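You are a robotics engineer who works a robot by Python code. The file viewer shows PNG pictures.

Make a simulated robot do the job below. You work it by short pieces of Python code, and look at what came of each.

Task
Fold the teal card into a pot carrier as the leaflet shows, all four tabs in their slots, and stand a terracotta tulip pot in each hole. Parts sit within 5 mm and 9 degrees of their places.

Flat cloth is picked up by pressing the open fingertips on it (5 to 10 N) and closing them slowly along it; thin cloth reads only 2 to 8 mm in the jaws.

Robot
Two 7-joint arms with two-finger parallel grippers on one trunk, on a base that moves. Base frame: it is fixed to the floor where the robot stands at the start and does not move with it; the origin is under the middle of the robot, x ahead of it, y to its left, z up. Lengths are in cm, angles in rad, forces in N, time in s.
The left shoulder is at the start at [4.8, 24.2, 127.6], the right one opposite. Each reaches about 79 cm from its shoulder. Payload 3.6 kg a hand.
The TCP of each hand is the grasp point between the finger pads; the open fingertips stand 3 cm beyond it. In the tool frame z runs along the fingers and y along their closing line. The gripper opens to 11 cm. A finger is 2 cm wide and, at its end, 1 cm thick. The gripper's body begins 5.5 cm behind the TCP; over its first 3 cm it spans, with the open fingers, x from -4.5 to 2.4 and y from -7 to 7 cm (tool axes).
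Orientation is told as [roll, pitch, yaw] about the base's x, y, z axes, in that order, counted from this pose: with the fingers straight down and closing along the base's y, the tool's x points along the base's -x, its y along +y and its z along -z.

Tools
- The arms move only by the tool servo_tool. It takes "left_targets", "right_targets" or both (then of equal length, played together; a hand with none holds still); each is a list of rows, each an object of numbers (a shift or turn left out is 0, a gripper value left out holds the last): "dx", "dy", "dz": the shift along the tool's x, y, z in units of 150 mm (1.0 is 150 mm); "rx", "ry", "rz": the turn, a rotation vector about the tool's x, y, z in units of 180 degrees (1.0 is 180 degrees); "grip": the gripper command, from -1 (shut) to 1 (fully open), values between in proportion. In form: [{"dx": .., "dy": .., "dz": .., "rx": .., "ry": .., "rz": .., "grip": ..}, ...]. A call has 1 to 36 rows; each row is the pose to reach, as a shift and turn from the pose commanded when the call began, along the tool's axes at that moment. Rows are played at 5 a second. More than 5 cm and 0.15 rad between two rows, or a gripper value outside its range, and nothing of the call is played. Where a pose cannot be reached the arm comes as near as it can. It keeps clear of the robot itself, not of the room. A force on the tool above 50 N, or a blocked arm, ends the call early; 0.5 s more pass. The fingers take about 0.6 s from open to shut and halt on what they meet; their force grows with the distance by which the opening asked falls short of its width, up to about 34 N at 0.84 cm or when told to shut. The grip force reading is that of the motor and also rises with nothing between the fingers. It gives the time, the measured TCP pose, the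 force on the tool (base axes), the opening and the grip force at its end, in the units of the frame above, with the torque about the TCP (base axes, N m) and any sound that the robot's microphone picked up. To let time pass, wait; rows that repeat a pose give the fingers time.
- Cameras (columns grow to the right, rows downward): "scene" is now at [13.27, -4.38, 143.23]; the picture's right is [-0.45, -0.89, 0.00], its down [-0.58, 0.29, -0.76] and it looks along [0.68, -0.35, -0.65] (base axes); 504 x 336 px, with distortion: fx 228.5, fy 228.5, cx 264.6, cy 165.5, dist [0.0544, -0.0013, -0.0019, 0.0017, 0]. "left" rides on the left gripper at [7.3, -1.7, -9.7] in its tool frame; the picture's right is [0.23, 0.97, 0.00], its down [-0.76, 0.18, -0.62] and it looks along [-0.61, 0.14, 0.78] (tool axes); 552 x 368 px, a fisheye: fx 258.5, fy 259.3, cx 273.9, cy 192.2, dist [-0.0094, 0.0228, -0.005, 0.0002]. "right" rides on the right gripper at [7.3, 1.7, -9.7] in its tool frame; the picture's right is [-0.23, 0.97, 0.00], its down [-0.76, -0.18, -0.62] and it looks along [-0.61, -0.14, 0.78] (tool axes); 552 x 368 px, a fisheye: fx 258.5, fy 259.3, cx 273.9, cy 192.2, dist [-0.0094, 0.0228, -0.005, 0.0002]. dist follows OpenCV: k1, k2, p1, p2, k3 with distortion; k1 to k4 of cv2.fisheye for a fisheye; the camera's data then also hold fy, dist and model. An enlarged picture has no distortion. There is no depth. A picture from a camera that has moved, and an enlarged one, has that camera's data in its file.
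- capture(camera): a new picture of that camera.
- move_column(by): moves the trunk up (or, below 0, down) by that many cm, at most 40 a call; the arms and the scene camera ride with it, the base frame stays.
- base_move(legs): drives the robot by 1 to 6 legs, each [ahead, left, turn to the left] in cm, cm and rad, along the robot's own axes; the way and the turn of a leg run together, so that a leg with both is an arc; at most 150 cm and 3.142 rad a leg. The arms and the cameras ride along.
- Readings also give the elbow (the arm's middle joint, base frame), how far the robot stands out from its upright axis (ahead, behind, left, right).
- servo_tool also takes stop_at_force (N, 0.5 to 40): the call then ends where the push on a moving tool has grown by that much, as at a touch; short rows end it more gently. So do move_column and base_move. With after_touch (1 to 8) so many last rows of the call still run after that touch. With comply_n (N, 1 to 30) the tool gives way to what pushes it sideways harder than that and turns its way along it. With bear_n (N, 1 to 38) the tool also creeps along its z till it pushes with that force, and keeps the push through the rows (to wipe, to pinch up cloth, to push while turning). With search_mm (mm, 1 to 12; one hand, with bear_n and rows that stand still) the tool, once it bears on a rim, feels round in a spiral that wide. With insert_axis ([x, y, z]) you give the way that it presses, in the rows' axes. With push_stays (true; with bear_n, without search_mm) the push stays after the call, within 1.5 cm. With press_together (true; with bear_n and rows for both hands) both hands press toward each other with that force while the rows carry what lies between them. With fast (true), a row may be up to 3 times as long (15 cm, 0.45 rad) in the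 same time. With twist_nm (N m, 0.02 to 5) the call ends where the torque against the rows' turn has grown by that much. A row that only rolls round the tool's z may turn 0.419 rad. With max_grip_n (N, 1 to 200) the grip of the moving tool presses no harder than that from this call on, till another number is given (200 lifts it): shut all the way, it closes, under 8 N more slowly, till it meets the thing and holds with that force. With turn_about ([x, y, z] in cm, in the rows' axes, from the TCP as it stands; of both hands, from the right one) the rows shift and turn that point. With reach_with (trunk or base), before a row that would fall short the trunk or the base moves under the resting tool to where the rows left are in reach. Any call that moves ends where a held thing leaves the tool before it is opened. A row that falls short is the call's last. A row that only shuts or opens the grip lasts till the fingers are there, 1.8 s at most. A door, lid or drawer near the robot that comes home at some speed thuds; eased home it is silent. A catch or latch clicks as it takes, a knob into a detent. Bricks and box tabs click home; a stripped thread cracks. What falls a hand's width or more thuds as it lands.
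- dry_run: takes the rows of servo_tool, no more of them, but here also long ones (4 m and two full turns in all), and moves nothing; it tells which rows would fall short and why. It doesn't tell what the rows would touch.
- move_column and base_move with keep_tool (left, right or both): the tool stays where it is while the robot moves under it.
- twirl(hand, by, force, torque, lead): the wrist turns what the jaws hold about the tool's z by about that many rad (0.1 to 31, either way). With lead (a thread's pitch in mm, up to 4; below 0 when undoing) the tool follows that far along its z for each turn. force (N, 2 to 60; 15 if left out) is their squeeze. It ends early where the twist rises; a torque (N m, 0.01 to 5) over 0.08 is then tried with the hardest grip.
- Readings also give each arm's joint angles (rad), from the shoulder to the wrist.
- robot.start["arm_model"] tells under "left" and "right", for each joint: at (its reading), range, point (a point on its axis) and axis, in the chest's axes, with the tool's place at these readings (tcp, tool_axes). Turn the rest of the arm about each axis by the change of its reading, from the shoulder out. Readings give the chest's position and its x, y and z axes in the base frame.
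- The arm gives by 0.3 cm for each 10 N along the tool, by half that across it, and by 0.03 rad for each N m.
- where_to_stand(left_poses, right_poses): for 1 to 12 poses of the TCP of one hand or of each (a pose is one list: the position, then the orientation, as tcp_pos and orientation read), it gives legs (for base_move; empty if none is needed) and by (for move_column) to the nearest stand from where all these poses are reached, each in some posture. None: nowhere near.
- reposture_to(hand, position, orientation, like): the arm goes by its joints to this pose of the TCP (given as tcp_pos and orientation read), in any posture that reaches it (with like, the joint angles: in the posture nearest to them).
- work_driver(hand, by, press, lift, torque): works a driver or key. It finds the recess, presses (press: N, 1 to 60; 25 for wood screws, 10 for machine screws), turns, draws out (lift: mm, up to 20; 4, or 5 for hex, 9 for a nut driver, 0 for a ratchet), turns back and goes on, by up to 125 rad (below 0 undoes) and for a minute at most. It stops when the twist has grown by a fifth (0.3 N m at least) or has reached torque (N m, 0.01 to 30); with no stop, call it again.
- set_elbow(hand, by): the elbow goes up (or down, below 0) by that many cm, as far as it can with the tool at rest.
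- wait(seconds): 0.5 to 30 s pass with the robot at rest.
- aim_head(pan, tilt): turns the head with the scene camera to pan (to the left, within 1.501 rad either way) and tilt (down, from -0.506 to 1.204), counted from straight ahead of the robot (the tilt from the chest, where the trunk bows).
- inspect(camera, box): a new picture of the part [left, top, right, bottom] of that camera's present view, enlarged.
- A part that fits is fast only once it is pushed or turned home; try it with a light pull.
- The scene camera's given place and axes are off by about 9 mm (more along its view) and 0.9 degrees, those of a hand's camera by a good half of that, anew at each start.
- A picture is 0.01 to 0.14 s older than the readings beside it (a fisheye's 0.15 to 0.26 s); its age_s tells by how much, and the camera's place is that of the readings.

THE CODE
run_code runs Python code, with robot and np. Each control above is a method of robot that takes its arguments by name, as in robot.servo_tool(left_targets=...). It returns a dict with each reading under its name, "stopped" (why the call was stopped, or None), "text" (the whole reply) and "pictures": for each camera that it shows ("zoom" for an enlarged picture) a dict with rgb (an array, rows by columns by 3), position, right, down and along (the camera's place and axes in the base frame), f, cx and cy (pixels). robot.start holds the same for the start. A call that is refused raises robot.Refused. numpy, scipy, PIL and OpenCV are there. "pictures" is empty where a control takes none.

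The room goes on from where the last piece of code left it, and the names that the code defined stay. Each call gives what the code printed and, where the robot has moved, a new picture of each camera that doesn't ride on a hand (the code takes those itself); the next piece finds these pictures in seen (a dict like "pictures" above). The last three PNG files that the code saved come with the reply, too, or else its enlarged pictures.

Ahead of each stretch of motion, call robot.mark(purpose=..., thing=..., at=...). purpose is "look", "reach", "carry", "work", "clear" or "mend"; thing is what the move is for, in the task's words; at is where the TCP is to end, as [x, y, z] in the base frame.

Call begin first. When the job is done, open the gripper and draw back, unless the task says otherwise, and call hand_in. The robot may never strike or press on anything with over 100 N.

Request:
begin()

```text
The code runs in /workdir/runs/start0.
time_s: 0.0
left_tcp_pos: [49.36, 35.57, 117.08]
left_orientation: [0.001, 0.0, 0.001]
left_ft_force: [-0.2, 0.1, -0.1]
left_moment: [-0.01, -0.03, 0.04]
left_opening: 11.0
left_grip_force: 0.0
left_joint angles: [1.915, 0.99, -1.677, 1.566, 2.421, -2.08, 1.283]
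left_elbow: [23.92, 48.63, 132.19]
right_tcp_pos: [5.66, -59.81, 119.39]
right_orientation: [0.001, 0.001, 0.0]
right_ft_force: [-0.6, -0.5, -0.3]
right_moment: [-0.02, 0.01, 0.01]
right_opening: 11.01
right_grip_force: 0.1
right_joint angles: [1.84, 0.574, 1.216, 2.007, 0.578, 2.142, -0.229]
right_elbow: [28.65, -43.26, 133.0]
trunk travel left (down, up): [-39.0, 37.3]
robot x, y, heading: [-0.11, 0.07, 0.003]
stands out: [54.7, 30.8, 55.4, 66.8]
chest position: [2.84, -0.03, 127.7]
chest axes: [[0.9969, 0.0, -0.0791], [0.0, 1.0, 0.0001], [0.0791, -0.0001, 0.9969]]
head pan, tilt: [-0.471, 0.702]
at 0 s; pictures: scene
```

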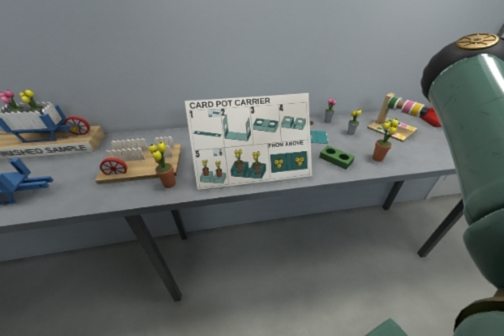

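```python
print(robot.start.keys())
for k,v in robot.start.items():
    if k not in('pictures','text'): print(k,v)
p=robot.start['pictures']['scene']
print({k:v for k,v in p.items() if k!='rgb'})
r=robot.inspect(camera='scene',box=[180,85,320,195])
print({k:v for k,v in r['pictures']['zoom'].items() if k!='rgb'}, r['pictures']['zoom']['rgb'].shape)
r=robot.inspect(camera='scene',box=[295,85,445,185])
r=robot.inspect(camera='scene',box=[0,80,200,215])
```

```text
dict_keys(['stopped', 'text', 'time_s', 'left_tcp_pos', 'left_orientation', 'left_ft_force', 'left_moment', 'left_opening', 'left_grip_force', 'left_joint angles', 'left_elbow', 'right_tcp_pos', 'right_orientation', 'right_ft_force', 'right_moment', 'right_opening', 'right_grip_force', 'right_joint angles', 'right_elbow', 'trunk travel left (down, up)', 'robot x, y, heading', 'stands out', 'chest position', 'chest axes', 'head pan, tilt', 'pictures', 'arm_model'])
stopped None
time_s 0.0
left_tcp_pos [49.36, 35.57, 117.08]
left_orientation [0.001, 0.0, 0.001]
left_ft_force [-0.2, 0.1, -0.1]
left_moment [-0.01, -0.03, 0.04]
left_opening 11.0
left_grip_force 0.0
left_joint angles [1.915, 0.99, -1.677, 1.566, 2.421, -2.08, 1.283]
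left_elbow [23.92, 48.63, 132.19]
right_tcp_pos [5.66, -59.81, 119.39]
right_orientation [0.001, 0.001, 0.0]
right_ft_force [-0.6, -0.5, -0.3]
right_moment [-0.02, 0.01, 0.01]
right_opening 11.01
right_grip_force 0.1
right_joint angles [1.84, 0.574, 1.216, 2.007, 0.578, 2.142, -0.229]
right_elbow [28.65, -43.26, 133.0]
trunk travel left (down, up) [-39.0, 37.3]
robot x, y, heading [-0.11, 0.07, 0.003]
stands out [54.7, 30.8, 55.4, 66.8]
chest position [2.84, -0.03, 127.7]
chest axes [[0.9969, 0.0, -0.0791], [0.0, 1.0, 0.0001], [0.0791, -0.0001, 0.9969]]
head pan, tilt [-0.471, 0.702]
arm_model {'left': {'at': [1.91515, 0.99013, -1.67796, 1.56608, 2.42147, -2.08061, 1.28229], 'range': [[-1.15192, 2.96706], [-0.40143, 2.56563], [-2.56563, 2.56563], [0.03491, 2.51327], [-2.86234, 2.86234], [-2.86234, 2.86234], [-3.00197, 3.00197]], 'point': [[1.95, 17.37, 0.02], [1.95, 24.18, 0.02], [6.78, 32.0, 1.76], [20.44, 48.67, 6.33], [29.5, 46.13, 8.54], [45.58, 35.53, 12.09], [46.02, 35.53, 6.61]], 'axis': [[0.0, -1.0, 0.0001], [-0.338, 0.0, 0.9412], [-0.5163, -0.8361, -0.1854], [0.2519, 0.0586, -0.966], [-0.821, 0.5414, -0.1813], [-0.8672, -0.2463, 0.4328], [-0.0792, -0.0001, 0.9969]], 'slides': [False, False, False, False, False, False, False], 'tcp': [47.09, 35.53, -6.85], 'tool_axes': [[-0.9969, 0.0001, -0.0792], [0.0001, 1.0, 0.0001], [0.0792, 0.0001, -0.9969]]}, 'right': {'at': [1.83958, 0.57334, 1.21597, 2.00765, 0.57735, 2.141, -0.22899], 'range': [[-1.15192, 2.96706], [-0.40143, 2.56563], [-2.56563, 2.56563], [0.03491, 2.51327], [-2.86234, 2.86234], [-2.86234, 2.86234], [-3.00197, 3.00197]], 'point': [[1.95, -17.36, 0.02], [1.95, -24.16, 0.02], [9.53, -29.24, 2.12], [25.52, -43.39, 7.58], [18.91, -50.25, 9.21], [1.86, -59.74, 10.9], [2.3, -59.74, 5.42]], 'axis': [[0.0, -1.0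, 0.0001], [0.266, 0.0, -0.964], [0.8098, -0.5424, 0.2235], [0.0677, -0.2919, -0.954], [-0.8706, -0.4843, 0.0864], [-0.156, -0.8438, -0.5134], [0.0791, -0.0009, -0.9969]], 'slides': [False, False, False, False, False, False, False], 'tcp': [3.37, -59.76, -8.04], 'tool_axes': [[-0.9969, -0.0005, -0.0791], [-0.0004, 1.0, -0.0009], [0.0791, -0.0009, -0.9969]]}}
{'position': array([ 13.27,  -4.38, 143.23]), 'right': array([-4.545e-01, -8.908e-01,  1.000e-04]), 'down': array([-0.5753,  0.2934, -0.7635]), 'along': array([ 0.68  , -0.3471, -0.6458]), 'f': 228.5, 'cx': 264.6, 'cy': 165.5, 'fy': 228.5, 'dist': array([ 0.0544, -0.0013, -0.0019,  0.0017,  0.    ]), 'model': 'radial', 'age_s': 0.044}
{'position': array([ 13.27,  -4.38, 143.23]), 'right': array([-4.545e-01, -8.908e-01,  1.000e-04]), 'down': array([-0.5753,  0.2934, -0.7635]), 'along': array([ 0.68  , -0.3471, -0.6458]), 'f': 693.2, 'cx': 295.8, 'cy': 242.1, 'age_s': 0.044} (332, 504, 3)
at 0 s; pictures: 002_zoom.png, 003_zoom.png, 004_zoom.png
```

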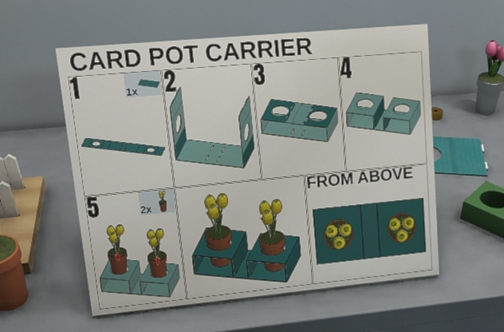

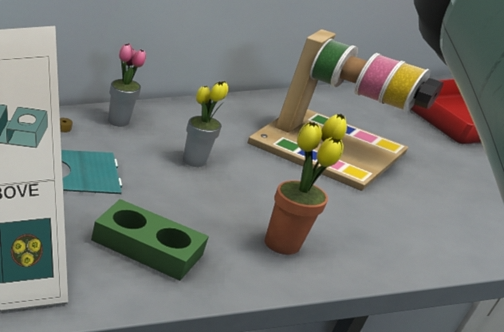

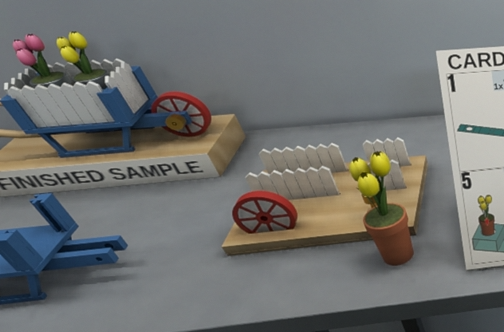

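```python
from PIL import Image
import cv2
def save(img,name,scale=1):
    if scale!=1: img=cv2.resize(img,None,fx=scale,fy=scale,interpolation=cv2.INTER_CUBIC)
    Image.fromarray(img).save(name)
def zoom(cam,box,name=None,scale=2):
    z=robot.inspect(camera=cam,box=[int(b) for b in box])['pictures']['zoom']
    if name: save(z['rgb'],name,scale)
    return z
z=zoom('scene',[186,103,254,148],'a.png')
z=zoom('scene',[245,100,313,145],'b.png')
z=zoom('scene',[192,138,272,191],'c.png')
```

```text
at 0 s; pictures: a.png, b.png, c.png
```

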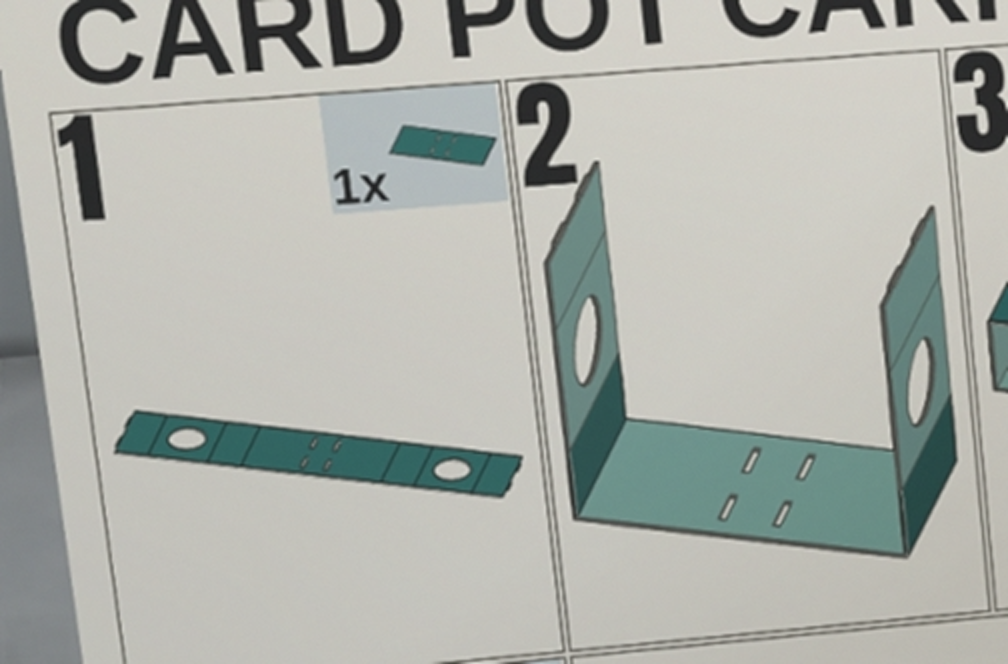

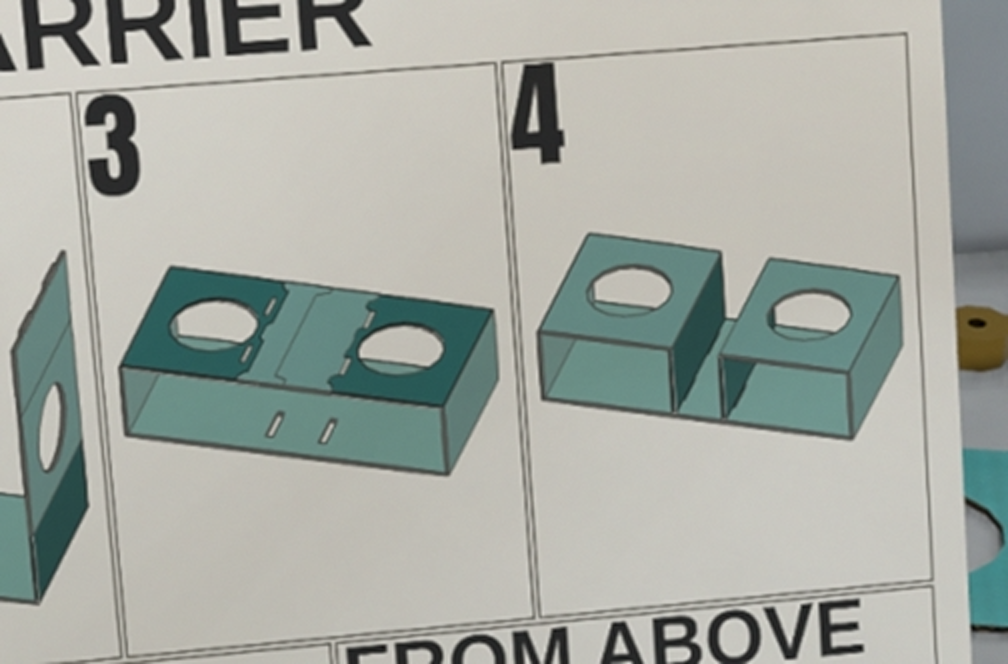

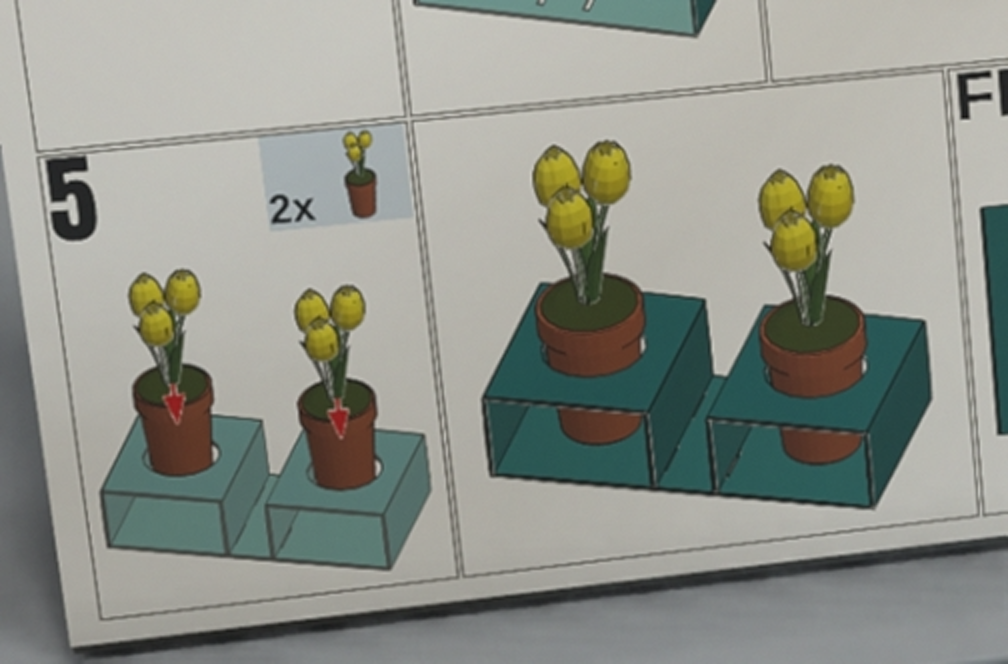

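```python
def ray(p,u,v):
    f=p['f']; fy=p.get('fy',f)
    K=np.array([[f,0,p['cx']],[0,fy,p['cy']],[0,0,1.]])
    pts=np.array([[[u,v]]],float)
    if p.get('dist') is not None and p.get('model')=='radial':
        x,y=cv2.undistortPoints(pts,K,np.array(p['dist'],float))[0,0]
    elif p.get('dist') is not None:
        x,y=cv2.fisheye.undistortPoints(pts,K,np.array(p['dist'],float)[:4])[0,0]
    else:
        x,y=(u-p['cx'])/f,(v-p['cy'])/fy
    d=x*np.array(p['right'])+y*np.array(p['down'])+np.array(p['along'])
    return np.array(p['position'],float),d/np.linalg.norm(d)
def onz(p,u,v,z):
    o,d=ray(p,u,v); return o+d*(z-o[2])/d[2]
def proj(p,P):
    P=np.atleast_2d(np.array(P,float))-np.array(p['position'])
    c=np.stack([P@np.array(p['right']),P@np.array(p['down']),P@np.array(p['along'])],1)
    f=p['f']; fy=p.get('fy',f)
    K=np.array([[f,0,p['cx']],[0,fy,p['cy']],[0,0,1.]])
    if p.get('dist') is not None and p.get('model')=='radial':
        return cv2.projectPoints(c,np.zeros(3),np.zeros(3),K,np.array(p['dist'],float))[0][:,0]
    elif p.get('dist') is not None:
        return cv2.fisheye.projectPoints(c[:,None],np.zeros(3),np.zeros(3),K,np.array(p['dist'],float)[:4])[0][:,0]
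    return np.stack([f*c[:,0]/c[:,2]+p['cx'],fy*c[:,1]/c[:,2]+p['cy']],1)
def tri(obs):
    A=np.zeros((3,3));b=np.zeros(3);R=[]
    for p,u,v in obs:
        o,d=ray(p,u,v);M=np.eye(3)-np.outer(d,d);A+=M;b+=M@o;R.append((o,M))
    X=np.linalg.solve(A,b)
    return X,[float(np.linalg.norm(M@(X-o))) for o,M in R]
np.set_printoptions(precision=2,suppress=True,linewidth=150)
S0=robot.start['pictures']['scene']
save(S0['rgb'],'a.png',3)
for uv in [(177,300),(184,238),(421,257),(385,209)]: print(uv,onz(S0,*uv,0))
for z in (70,75,80,85,90):
  print(z)
  for uv in [(0,234),(130,209),(300,188),(450,168),(100,131),(340,112),(196,190),(312,177),(168,186),(378,160),(327,131),(327,143)]: print('  ',uv,onz(S0,*uv,z))
z=zoom('scene',[300,118,350,151],'b.png')
z=zoom('scene',[260,135,320,180],'c.png')
```

```text
(177, 300) [81.7  16.32  0.  ]
(184, 238) [119.62   4.8    0.  ]
(421, 257) [  36.87 -129.38    0.  ]
(385, 209) [  74.42 -141.05    0.  ]
70
   (0, 234) [99.19 55.79 70.  ]
   (130, 209) [90.78 16.44 70.  ]
   (300, 188) [ 69.47 -50.7   70.  ]
   (450, 168) [  48.8  -120.81   70.  ]
   (100, 131) [161.81  28.01  70.  ]
   (340, 112) [ 117.05 -114.52   70.  ]
   (196, 190) [89.21 -9.33 70.  ]
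   (312, 177) [ 72.9  -59.67  70.  ]
   (168, 186) [97.3   1.05 70.  ]
   (378, 160) [ 68.23 -96.42  70.  ]
   (327, 131) [101.87 -91.55  70.  ]
   (327, 143) [ 91.85 -83.55  70.  ]
75
   (0, 234) [93.33 51.68 75.  ]
   (130, 209) [85.49 15.01 75.  ]
   (300, 188) [ 65.63 -47.53  75.  ]
   (450, 168) [  46.37 -112.86   75.  ]
   (100, 131) [151.67  25.79  75.  ]
   (340, 112) [ 109.97 -107.     75.  ]
   (196, 190) [84.02 -8.99 75.  ]
   (312, 177) [ 68.83 -55.89  75.  ]
   (168, 186) [91.56  0.68 75.  ]
   (378, 160) [ 64.47 -90.13  75.  ]
   (327, 131) [ 95.82 -85.6   75.  ]
   (327, 143) [ 86.49 -78.15  75.  ]
80
   (0, 234) [87.46 47.57 80.  ]
   (130, 209) [80.2  13.59 80.  ]
   (300, 188) [ 61.79 -44.37  80.  ]
   (450, 168) [  43.94 -104.91   80.  ]
   (100, 131) [141.53  23.58  80.  ]
   (340, 112) [102.88 -99.48  80.  ]
   (196, 190) [78.84 -8.66 80.  ]
   (312, 177) [ 64.76 -52.12  80.  ]
   (168, 186) [85.82  0.31 80.  ]
   (378, 160) [ 60.72 -83.85  80.  ]
   (327, 131) [ 89.77 -79.65  80.  ]
   (327, 143) [ 81.12 -72.74  80.  ]
85
   (0, 234) [81.59 43.46 85.  ]
   (130, 209) [74.9  12.17 85.  ]
   (300, 188) [ 57.95 -41.21  85.  ]
   (450, 168) [ 41.52 -96.96  85.  ]
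   (100, 131) [131.39  21.37  85.  ]
   (340, 112) [ 95.79 -91.96  85.  ]
   (196, 190) [73.65 -8.32 85.  ]
   (312, 177) [ 60.69 -48.34  85.  ]
   (168, 186) [80.09 -0.06 85.  ]
   (378, 160) [ 56.97 -77.56  85.  ]
   (327, 131) [ 83.72 -73.69  85.  ]
   (327, 143) [ 75.76 -67.34  85.  ]
90
   (0, 234) [75.73 39.36 90.  ]
   (130, 209) [69.61 10.75 90.  ]
   (300, 188) [ 54.12 -38.05  90.  ]
   (450, 168) [ 39.09 -89.01  90.  ]
   (100, 131) [121.24  19.16  90.  ]
   (340, 112) [ 88.71 -84.44  90.  ]
   (196, 190) [68.47 -7.98 90.  ]
   (312, 177) [ 56.62 -44.57  90.  ]
   (168, 186) [74.35 -0.44 90.  ]
   (378, 160) [ 53.22 -71.28  90.  ]
   (327, 131) [ 77.67 -67.74  90.  ]
   (327, 143) [ 70.39 -61.93  90.  ]
at 0 s; pictures: a.png, b.png, c.png
```

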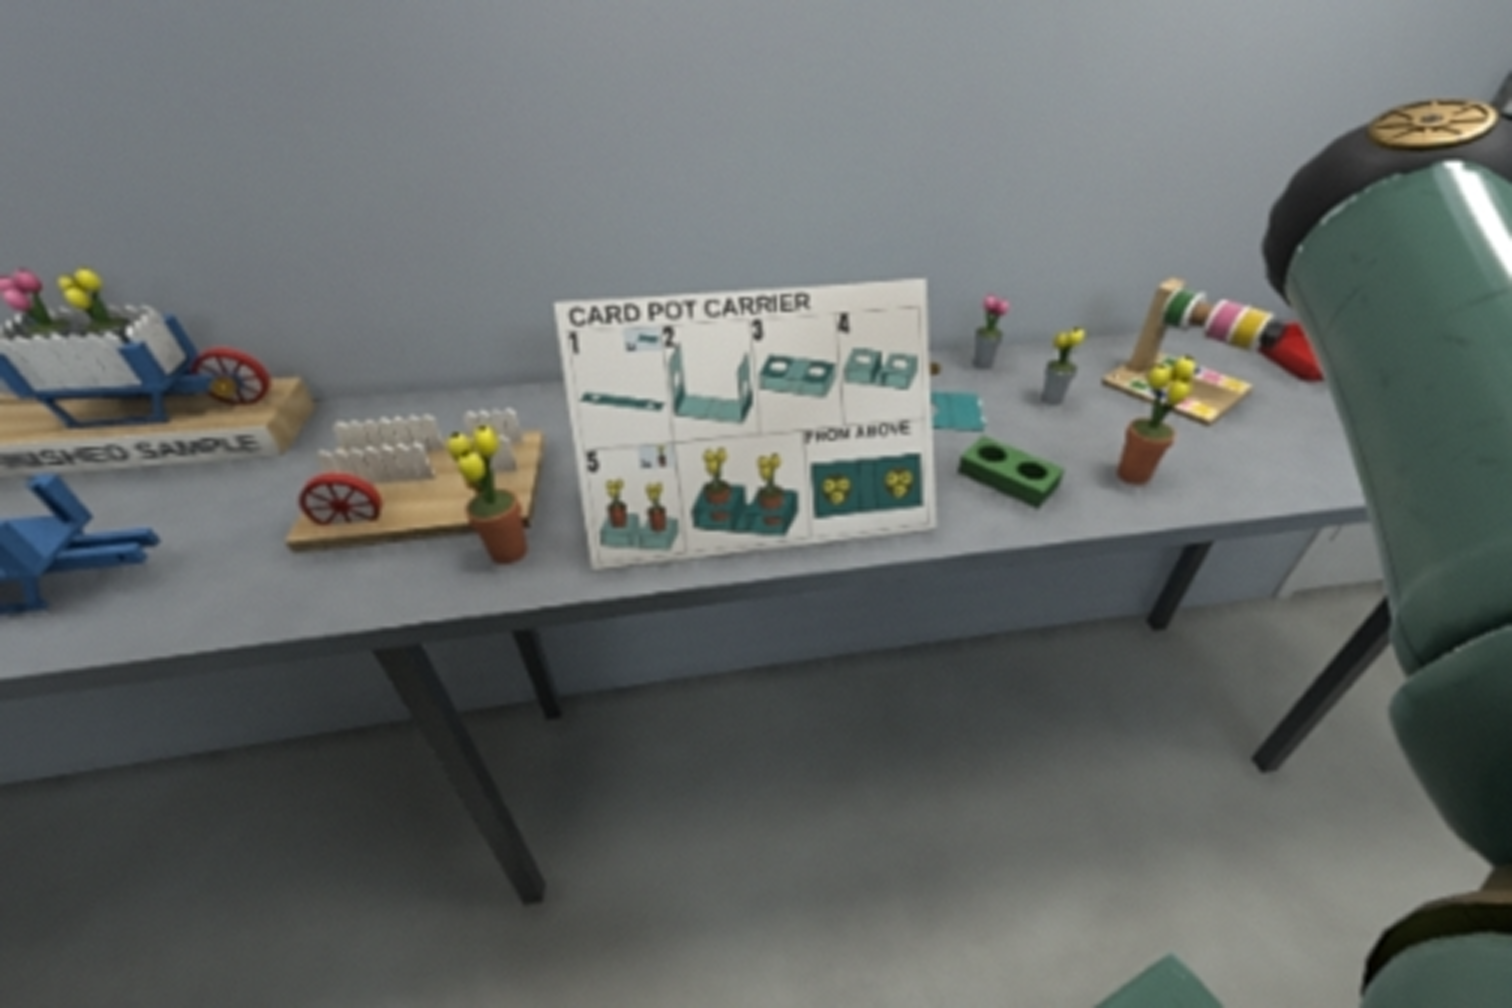

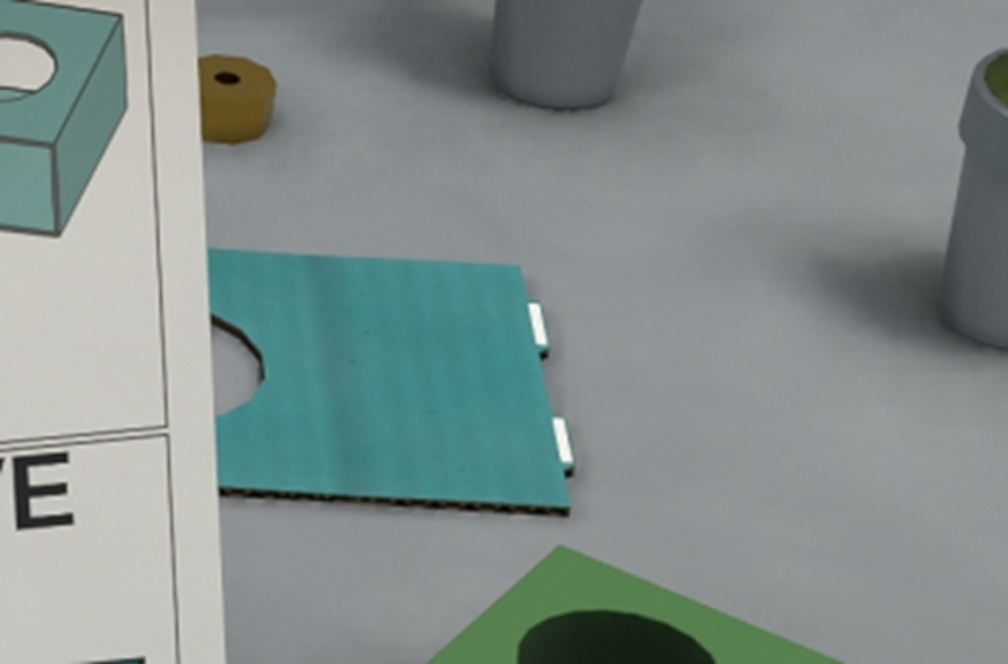

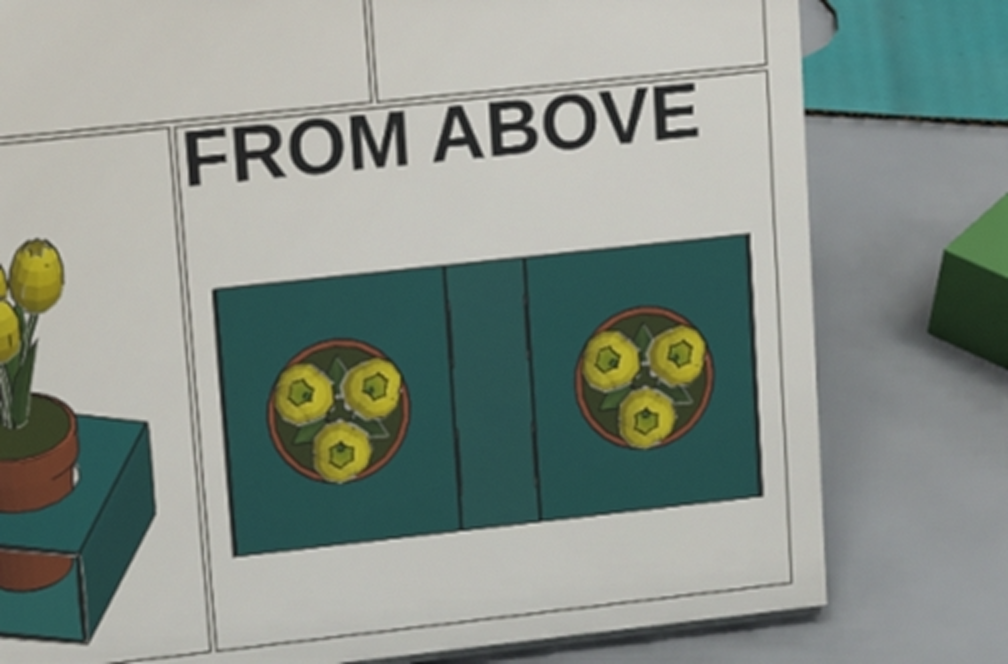

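```python
L0=robot.capture(camera='left')['pictures']['left']; R0=robot.capture(camera='right')['pictures']['right']
save(L0['rgb'],'a.png',2); save(R0['rgb'],'b.png',2)
print({k:v for k,v in L0.items() if k!='rgb'});print({k:v for k,v in R0.items() if k!='rgb'})
print([m for m in dir(robot) if not m.startswith('_')])
```

```text
{'position': array([ 42.01,  34.04, 126.78]), 'right': array([-0.23,  0.97, -0.  ]), 'down': array([0.76, 0.18, 0.62]), 'along': array([ 0.61,  0.14, -0.78]), 'f': 258.5, 'cx': 273.9, 'cy': 192.2, 'fy': 259.3, 'dist': array([-0.01,  0.02, -0.01,  0.  ]), 'model': 'fisheye', 'age_s': 0.175}
{'position': array([ -1.62, -58.09, 129.17]), 'right': array([0.23, 0.97, 0.  ]), 'down': array([ 0.76, -0.18,  0.62]), 'along': array([ 0.61, -0.14, -0.78]), 'f': 258.5, 'cx': 273.9, 'cy': 192.2, 'fy': 259.3, 'dist': array([-0.01,  0.02, -0.01,  0.  ]), 'model': 'fisheye', 'age_s': 0.219}
['Refused', 'start']
at 0 s; pictures: a.png, b.png
```

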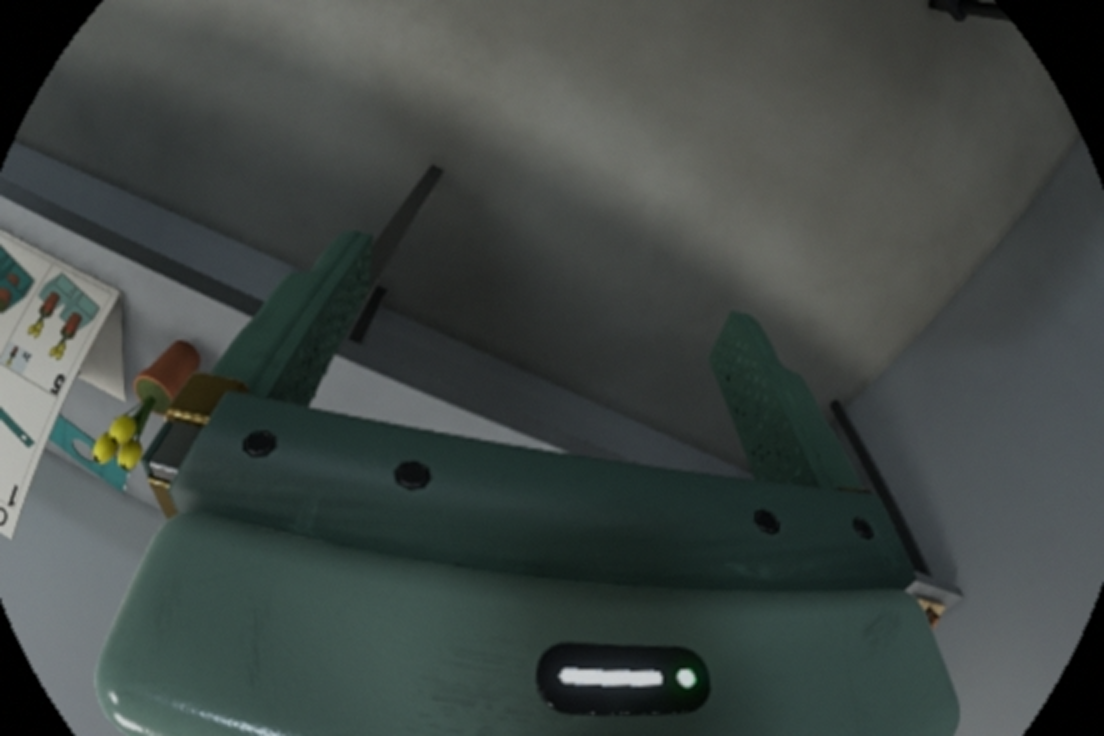

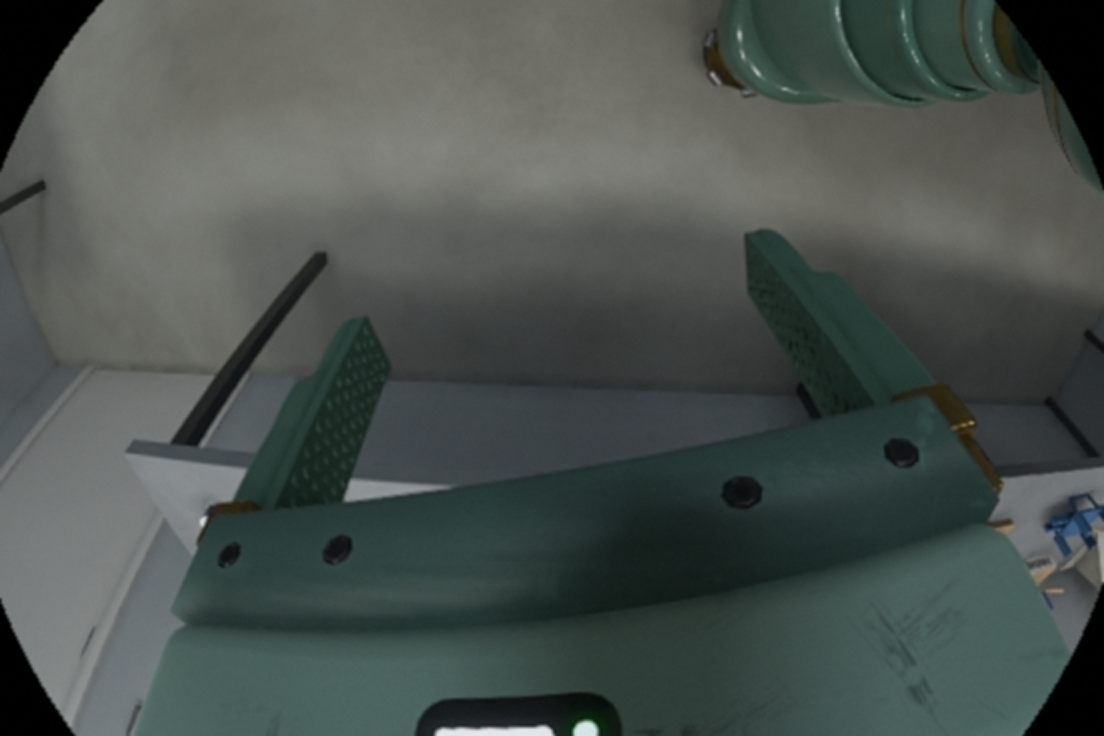

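```python
zl=zoom('left',[0,110,130,280],'a.png')
print(zl['rgb'].shape)
print('leaflet bl',tri([(S0,592/3,567/3),(L0,118/2,292/2)]))
print('leaflet tl',tri([(S0,556/3,303/3),(L0,10/2,538/2)]))
print('leg',tri([(S0,535/3,897/3),(L0,436/2,170/2)]))
print('pot soil',tri([(S0,493/3,503/3),(L0,152/2,395/2)]))
```

```text
(552, 552, 3)
leaflet bl (array([71.71, -8.63, 86.62]), [0.37349265865886433, 0.3734926586588796])
leaflet tl (array([ 86.45, -13.39, 111.56]), [0.09928377966197081, 0.09928377966198457])
leg (array([78.76, 14.92,  5.78]), [0.36253584524520427, 0.36253584524517934])
pot soil (array([79.69, -1.01, 93.04]), [0.3517208673565717, 0.35172086735658425])
at 0 s; pictures: a.png
```

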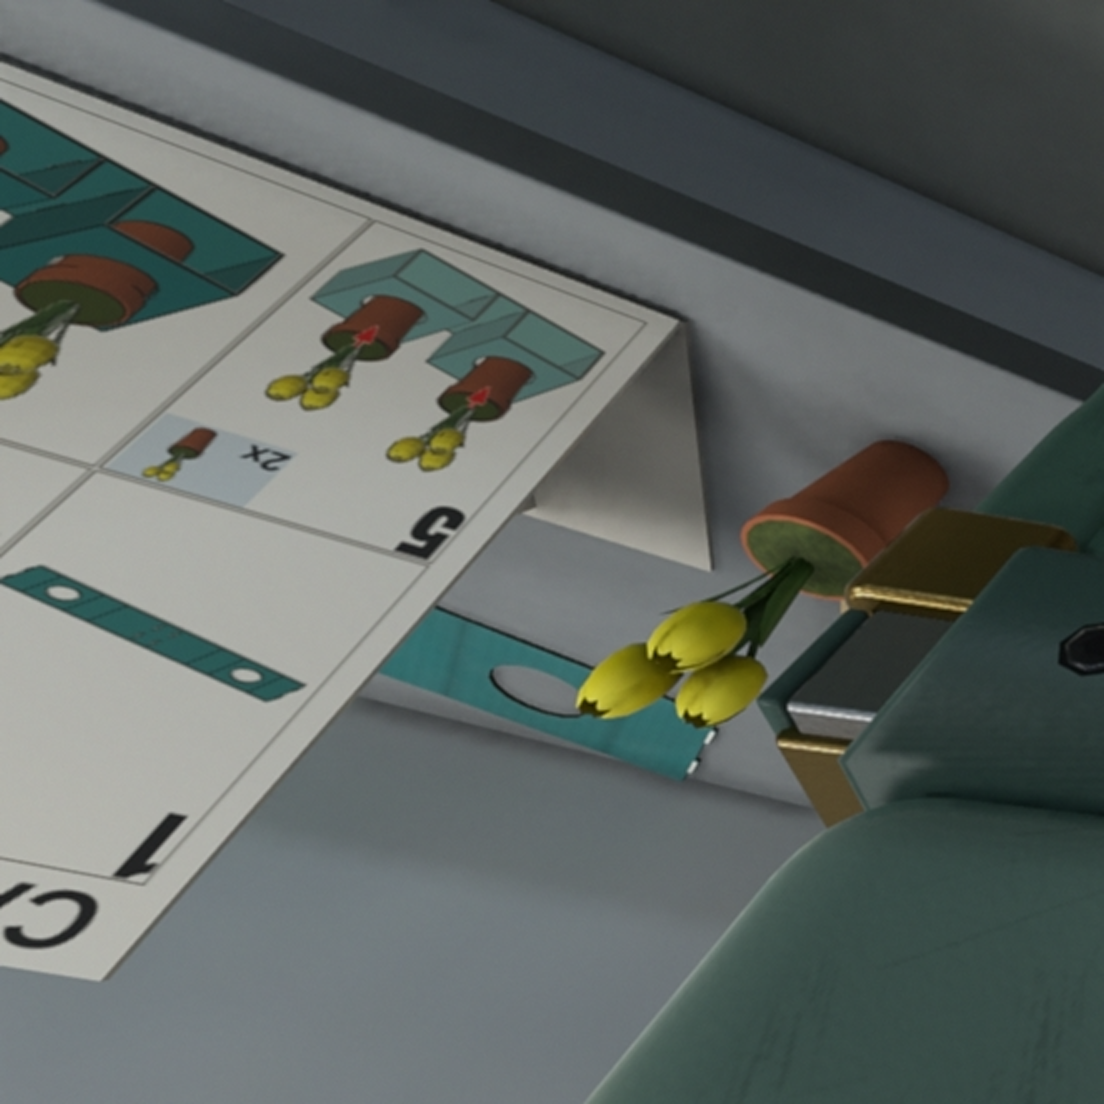

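```python
H=85.5
a=onz(S0,0,234*0+679/3,H); b=onz(S0,1360/3,506/3,H); print(a,b)
d=(a-b)/np.linalg.norm(a-b); th=np.arctan2(-d[0],d[1]); print(th)
ex=np.array([np.cos(th),np.sin(th),0]); ey=np.array([-np.sin(th),np.cos(th),0])
def B(P): return np.array([P@ex,P@ey,P[2]])
print('edge',B(a),B(b))
for n,uv in dict(wall1=(330,395),wall2=(1100,337),lbl=(592,567),lbr=(937,530),potL=(507,548),potR=(1134,473),cardR_far=(978,393),cardR_near=(984,430),green1=(960,470),green2=(1037,507),green3=(1062,485),grey1=(1052,398),grey2=(984,362),tray=(530,528),tray2=(543,440),rib=(1104,385),ring=(934,372)).items(): print(n,B(onz(S0,uv[0]/3,uv[1]/3,H)))
for n,uv in dict(cardL_far=(686,779),tab=(710,737),near=(440,608),far=(378,672),foot=(711,569),foot0=(688,322),hole=(545,692)).items(): print(n,B(onz(zl,uv[0]/2,uv[1]/2,H)))
print(B(np.array([ 86.45, -13.39, 111.56])), B(onz(S0,926/3,280/3,111)))
```

```text
[84.21 43.82 85.5 ] [ 40.51 -96.82  85.5 ]
-0.301247546611879
edge [67.42 66.83 85.5 ] [ 67.42 -80.44  85.5 ]
wall1 [116.97  54.37  85.5 ]
wall2 [114.84 -72.26  85.5 ]
lbl [72.71 13.36 85.5 ]
lbr [ 71.95 -28.1   85.5 ]
potL [77.63 23.39 85.5 ]
potR [ 78.25 -57.48  85.5 ]
cardR_far [101.15 -44.69  85.5 ]
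cardR_near [ 91.33 -41.8   85.5 ]
green1 [ 82.88 -35.06  85.5 ]
green2 [ 73.92 -41.92  85.5 ]
green3 [ 77.51 -47.03  85.5 ]
grey1 [ 97.7  -55.28  85.5 ]
grey2 [110.26 -49.25  85.5 ]
tray [80.79 21.15 85.5 ]
tray2 [99.65 21.5  85.5 ]
rib [ 99.8  -64.91  85.5 ]
ring [108.61 -40.    85.5 ]
cardL_far [116.32  10.    85.5 ]
tab [109.44  11.9   85.5 ]
near [102.79  -2.03  85.5 ]
far [112.58  -7.    85.5 ]
foot [90.17 13.01 85.5 ]
foot0 [71.3  13.08 85.5 ]
hole [109.39   2.4   85.5 ]
[ 86.53  12.86 111.56] [ 86.74 -28.12 111.  ]
at 0 s; pictures: none, as the robot has not moved
```

```python
for z in (10,20,30,40): print(onz(S0,1170/3,956/3,z))
z=zoom('right',[330,0,552,148],'a.png')
z=zoom('right',[0,60,240,300],'b.png')
print('bench corner',B(onz(R0,126/2,451/2,H)))
def W(X,Y,Z): return X*ex+Y*ey+np.array([0,0,Z])
yaw=th-0.27
r=robot.where_to_stand(left_poses=[list(W(111,8,88.5))+[0,0,yaw],list(W(104,-16,88.5))+[0,0,yaw]],right_poses=[list(W(97,-40,88.5))+[0,0,yaw],list(W(104,-16,88.5))+[0,0,yaw]])
print(r['text'])
r=robot.where_to_stand(left_poses=[list(W(111,8,88.5))+[0,0,yaw+1.57],list(W(104,-16,88.5))+[0,0,yaw+1.57]])
print(r['text'])
```

```text
[ 21.12 -77.7   10.  ]
[ 20.53 -72.19  20.  ]
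[ 19.94 -66.69  30.  ]
[ 19.35 -61.19  40.  ]
bench corner [  69.2  -120.98   85.5 ]
legs: [[52.5, -30.0, 0.0], [0.0, 0.0, -0.524]]
by: 0.0
legs: [[45.0, -30.0, 0.0], [0.0, 0.0, -0.524]]
by: -10.0
at 0 s; pictures: scene, a.png, b.png
```

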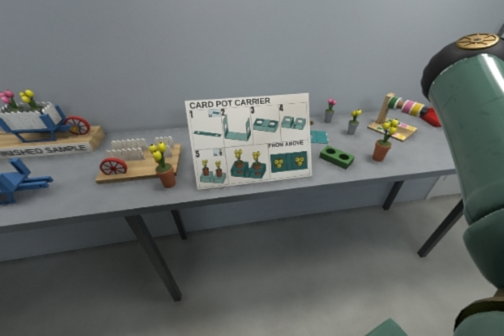

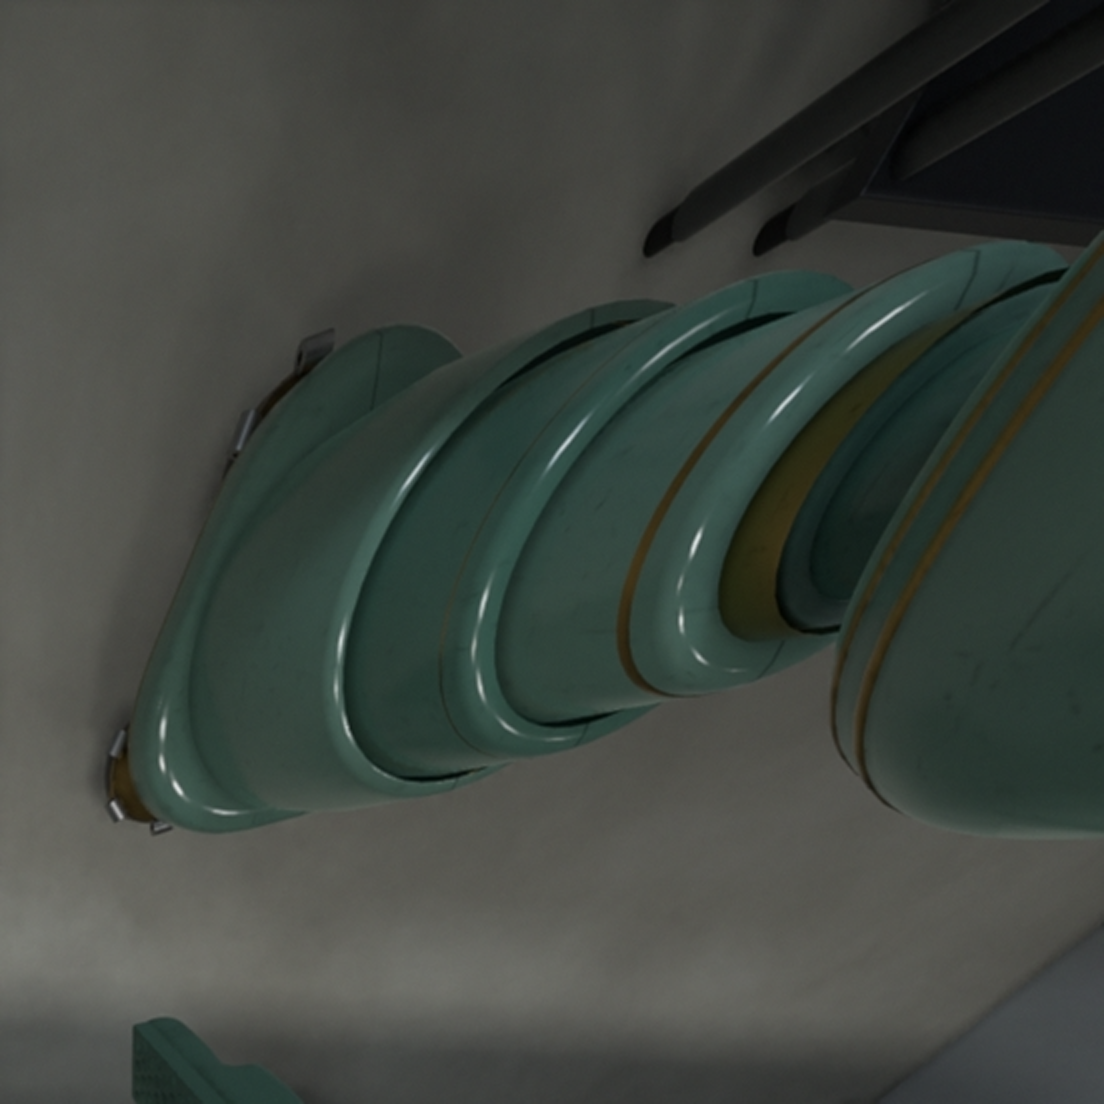

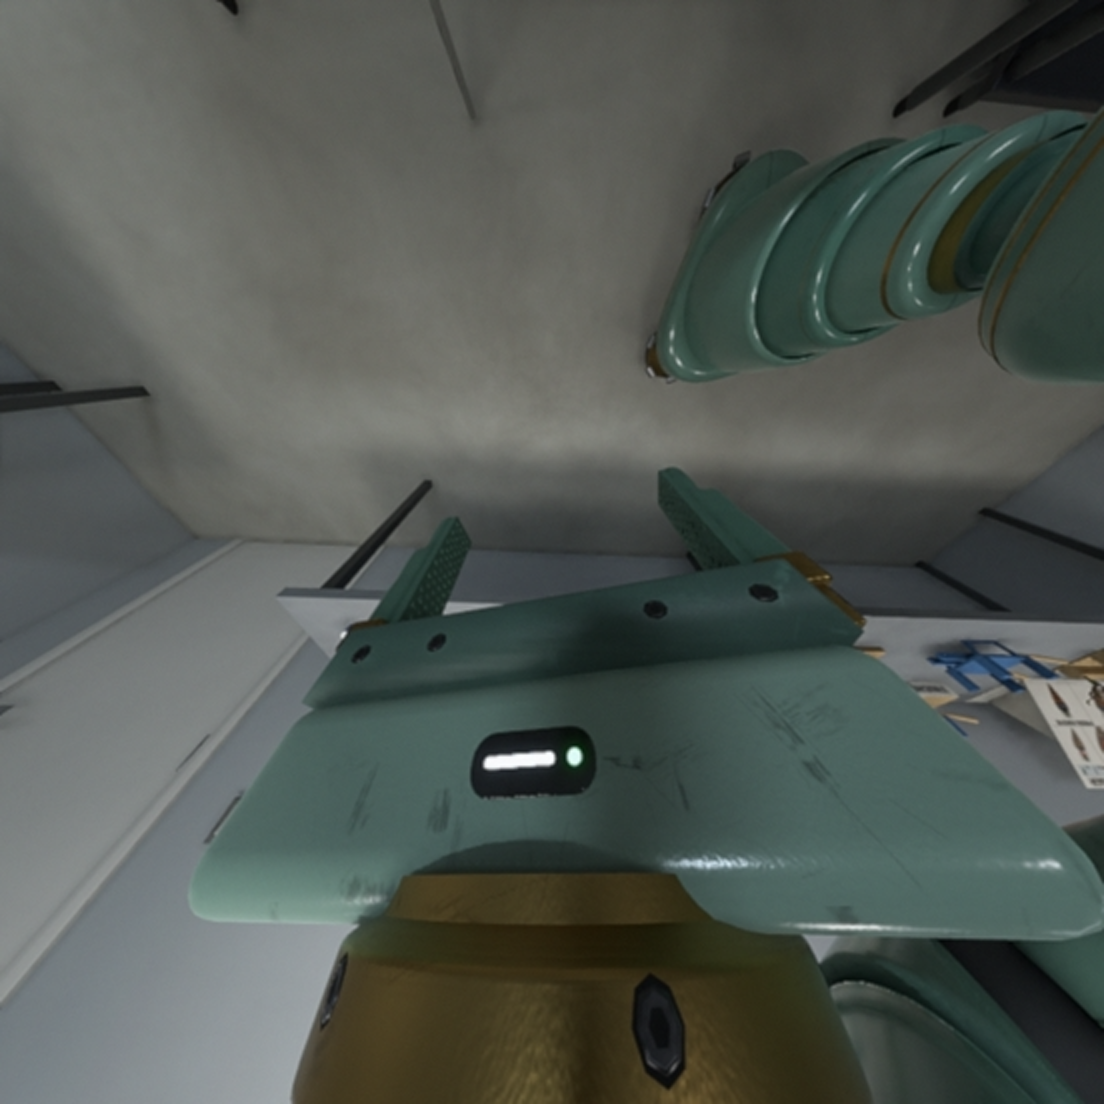

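```python
zc=zoom('right',[330,0,552,148])
def onplane(p,u,v,n,c):
    o,d=ray(p,u,v); n=np.array(n,float); return o+d*(c-o@n)/(d@n)
for uv in [(215,832),(420,797),(545,755),(680,697),(760,672),(820,632),(1050,836),(400,325),(630,300),(790,270),(1000,240)]:
    print(uv,[onplane(zc,uv[0]/2,uv[1]/2,[0,1,0],y) for y in (0,-8,-15)])
```

```text
(215, 832) [array([24.16,  0.  , -3.95]), array([20.61, -8.  , 14.39]), array([ 17.5 , -15.  ,  30.43])]
(420, 797) [array([15.8 ,  0.  , 48.57]), array([13.4 , -8.  , 59.67]), array([ 11.3 , -15.  ,  69.38])]
(545, 755) [array([11.87,  0.  , 62.75]), array([10.01, -8.  , 71.9 ]), array([  8.38, -15.  ,  79.9 ])]
(680, 697) [array([ 8.35,  0.  , 72.27]), array([ 6.98, -8.  , 80.11]), array([  5.77, -15.  ,  86.96])]
(760, 672) [array([ 7.32,  0.  , 76.72]), array([ 6.09, -8.  , 83.94]), array([  5.01, -15.  ,  90.26])]
(820, 632) [array([ 5.61, -0.  , 78.89]), array([ 4.61, -8.  , 85.81]), array([  3.74, -15.  ,  91.87])]
(1050, 836) [array([15.29,  0.  , 94.13]), array([12.96, -8.  , 98.95]), array([ 10.92, -15.  , 103.18])]
(400, 325) [array([-23.83,   0.  ,  27.35]), array([-20.77,  -8.  ,  41.37]), array([-18.1 , -15.  ,  53.64])]
(630, 300) [array([-14.98,   0.  ,  55.64]), array([-13.14,  -8.  ,  65.77]), array([-11.53, -15.  ,  74.63])]
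(790, 270) [array([-11.91,   0.  ,  66.95]), array([-10.49,  -8.  ,  75.52]), array([ -9.25, -15.  ,  83.02])]
(1000, 240) [array([-8.81, -0.  , 77.26]), array([-7.82, -8.  , 84.41]), array([ -6.96, -15.  ,  90.67])]
at 0 s; pictures: 018_zoom.png
```

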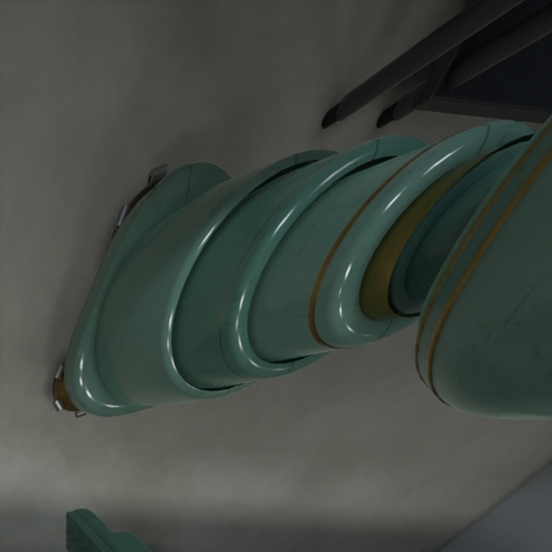

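```python
robot.mark(purpose='look',thing='teal card behind the leaflet',at=[49.4,35.6,132.0])
r=robot.move_column(by=15); print(r['text'])
zc=zoom('right',[330,0,552,148],'a.png')
S1=robot.capture(camera='scene')['pictures']['scene']
zl1=zoom('left',[0,100,130,270],'b.png')
zs1=zoom('scene',[290,110,430,215],'c.png')
```

```text
time_s: 2.4
left_tcp_pos: [49.42, 35.44, 131.9]
left_orientation: [0.001, 0.001, 0.001]
left_ft_force: [0.4, 0.4, -0.4]
left_moment: [0.01, 0.0, 0.04]
left_opening: 11.0
left_grip_force: 0.1
left_joint angles: [1.817, 0.925, -1.651, 1.45, 2.405, -2.087, 1.236]
left_elbow: [23.03, 47.49, 147.23]
right_tcp_pos: [5.72, -59.73, 134.41]
right_orientation: [0.001, 0.003, 0.0]
right_ft_force: [0.3, -0.2, -0.4]
right_moment: [-0.01, 0.01, -0.02]
right_opening: 11.01
right_grip_force: 0.0
right_joint angles: [1.819, 0.499, 1.243, 2.005, 0.599, 2.065, -0.108]
right_elbow: [27.78, -41.68, 149.65]
trunk travel left (down, up): [-54.0, 22.3]
robot x, y, heading: [-0.11, 0.07, 0.003]
stands out: [54.9, 30.8, 53.9, 66.7]
chest position: [0.62, -0.06, 142.65]
chest axes: [[0.9998, 0.0, -0.0175], [0.0, 1.0, 0.0], [0.0175, 0.0, 0.9998]]
head pan, tilt: [-0.471, 0.702]
at 2 s; pictures: scene, a.png, b.png, c.png
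```

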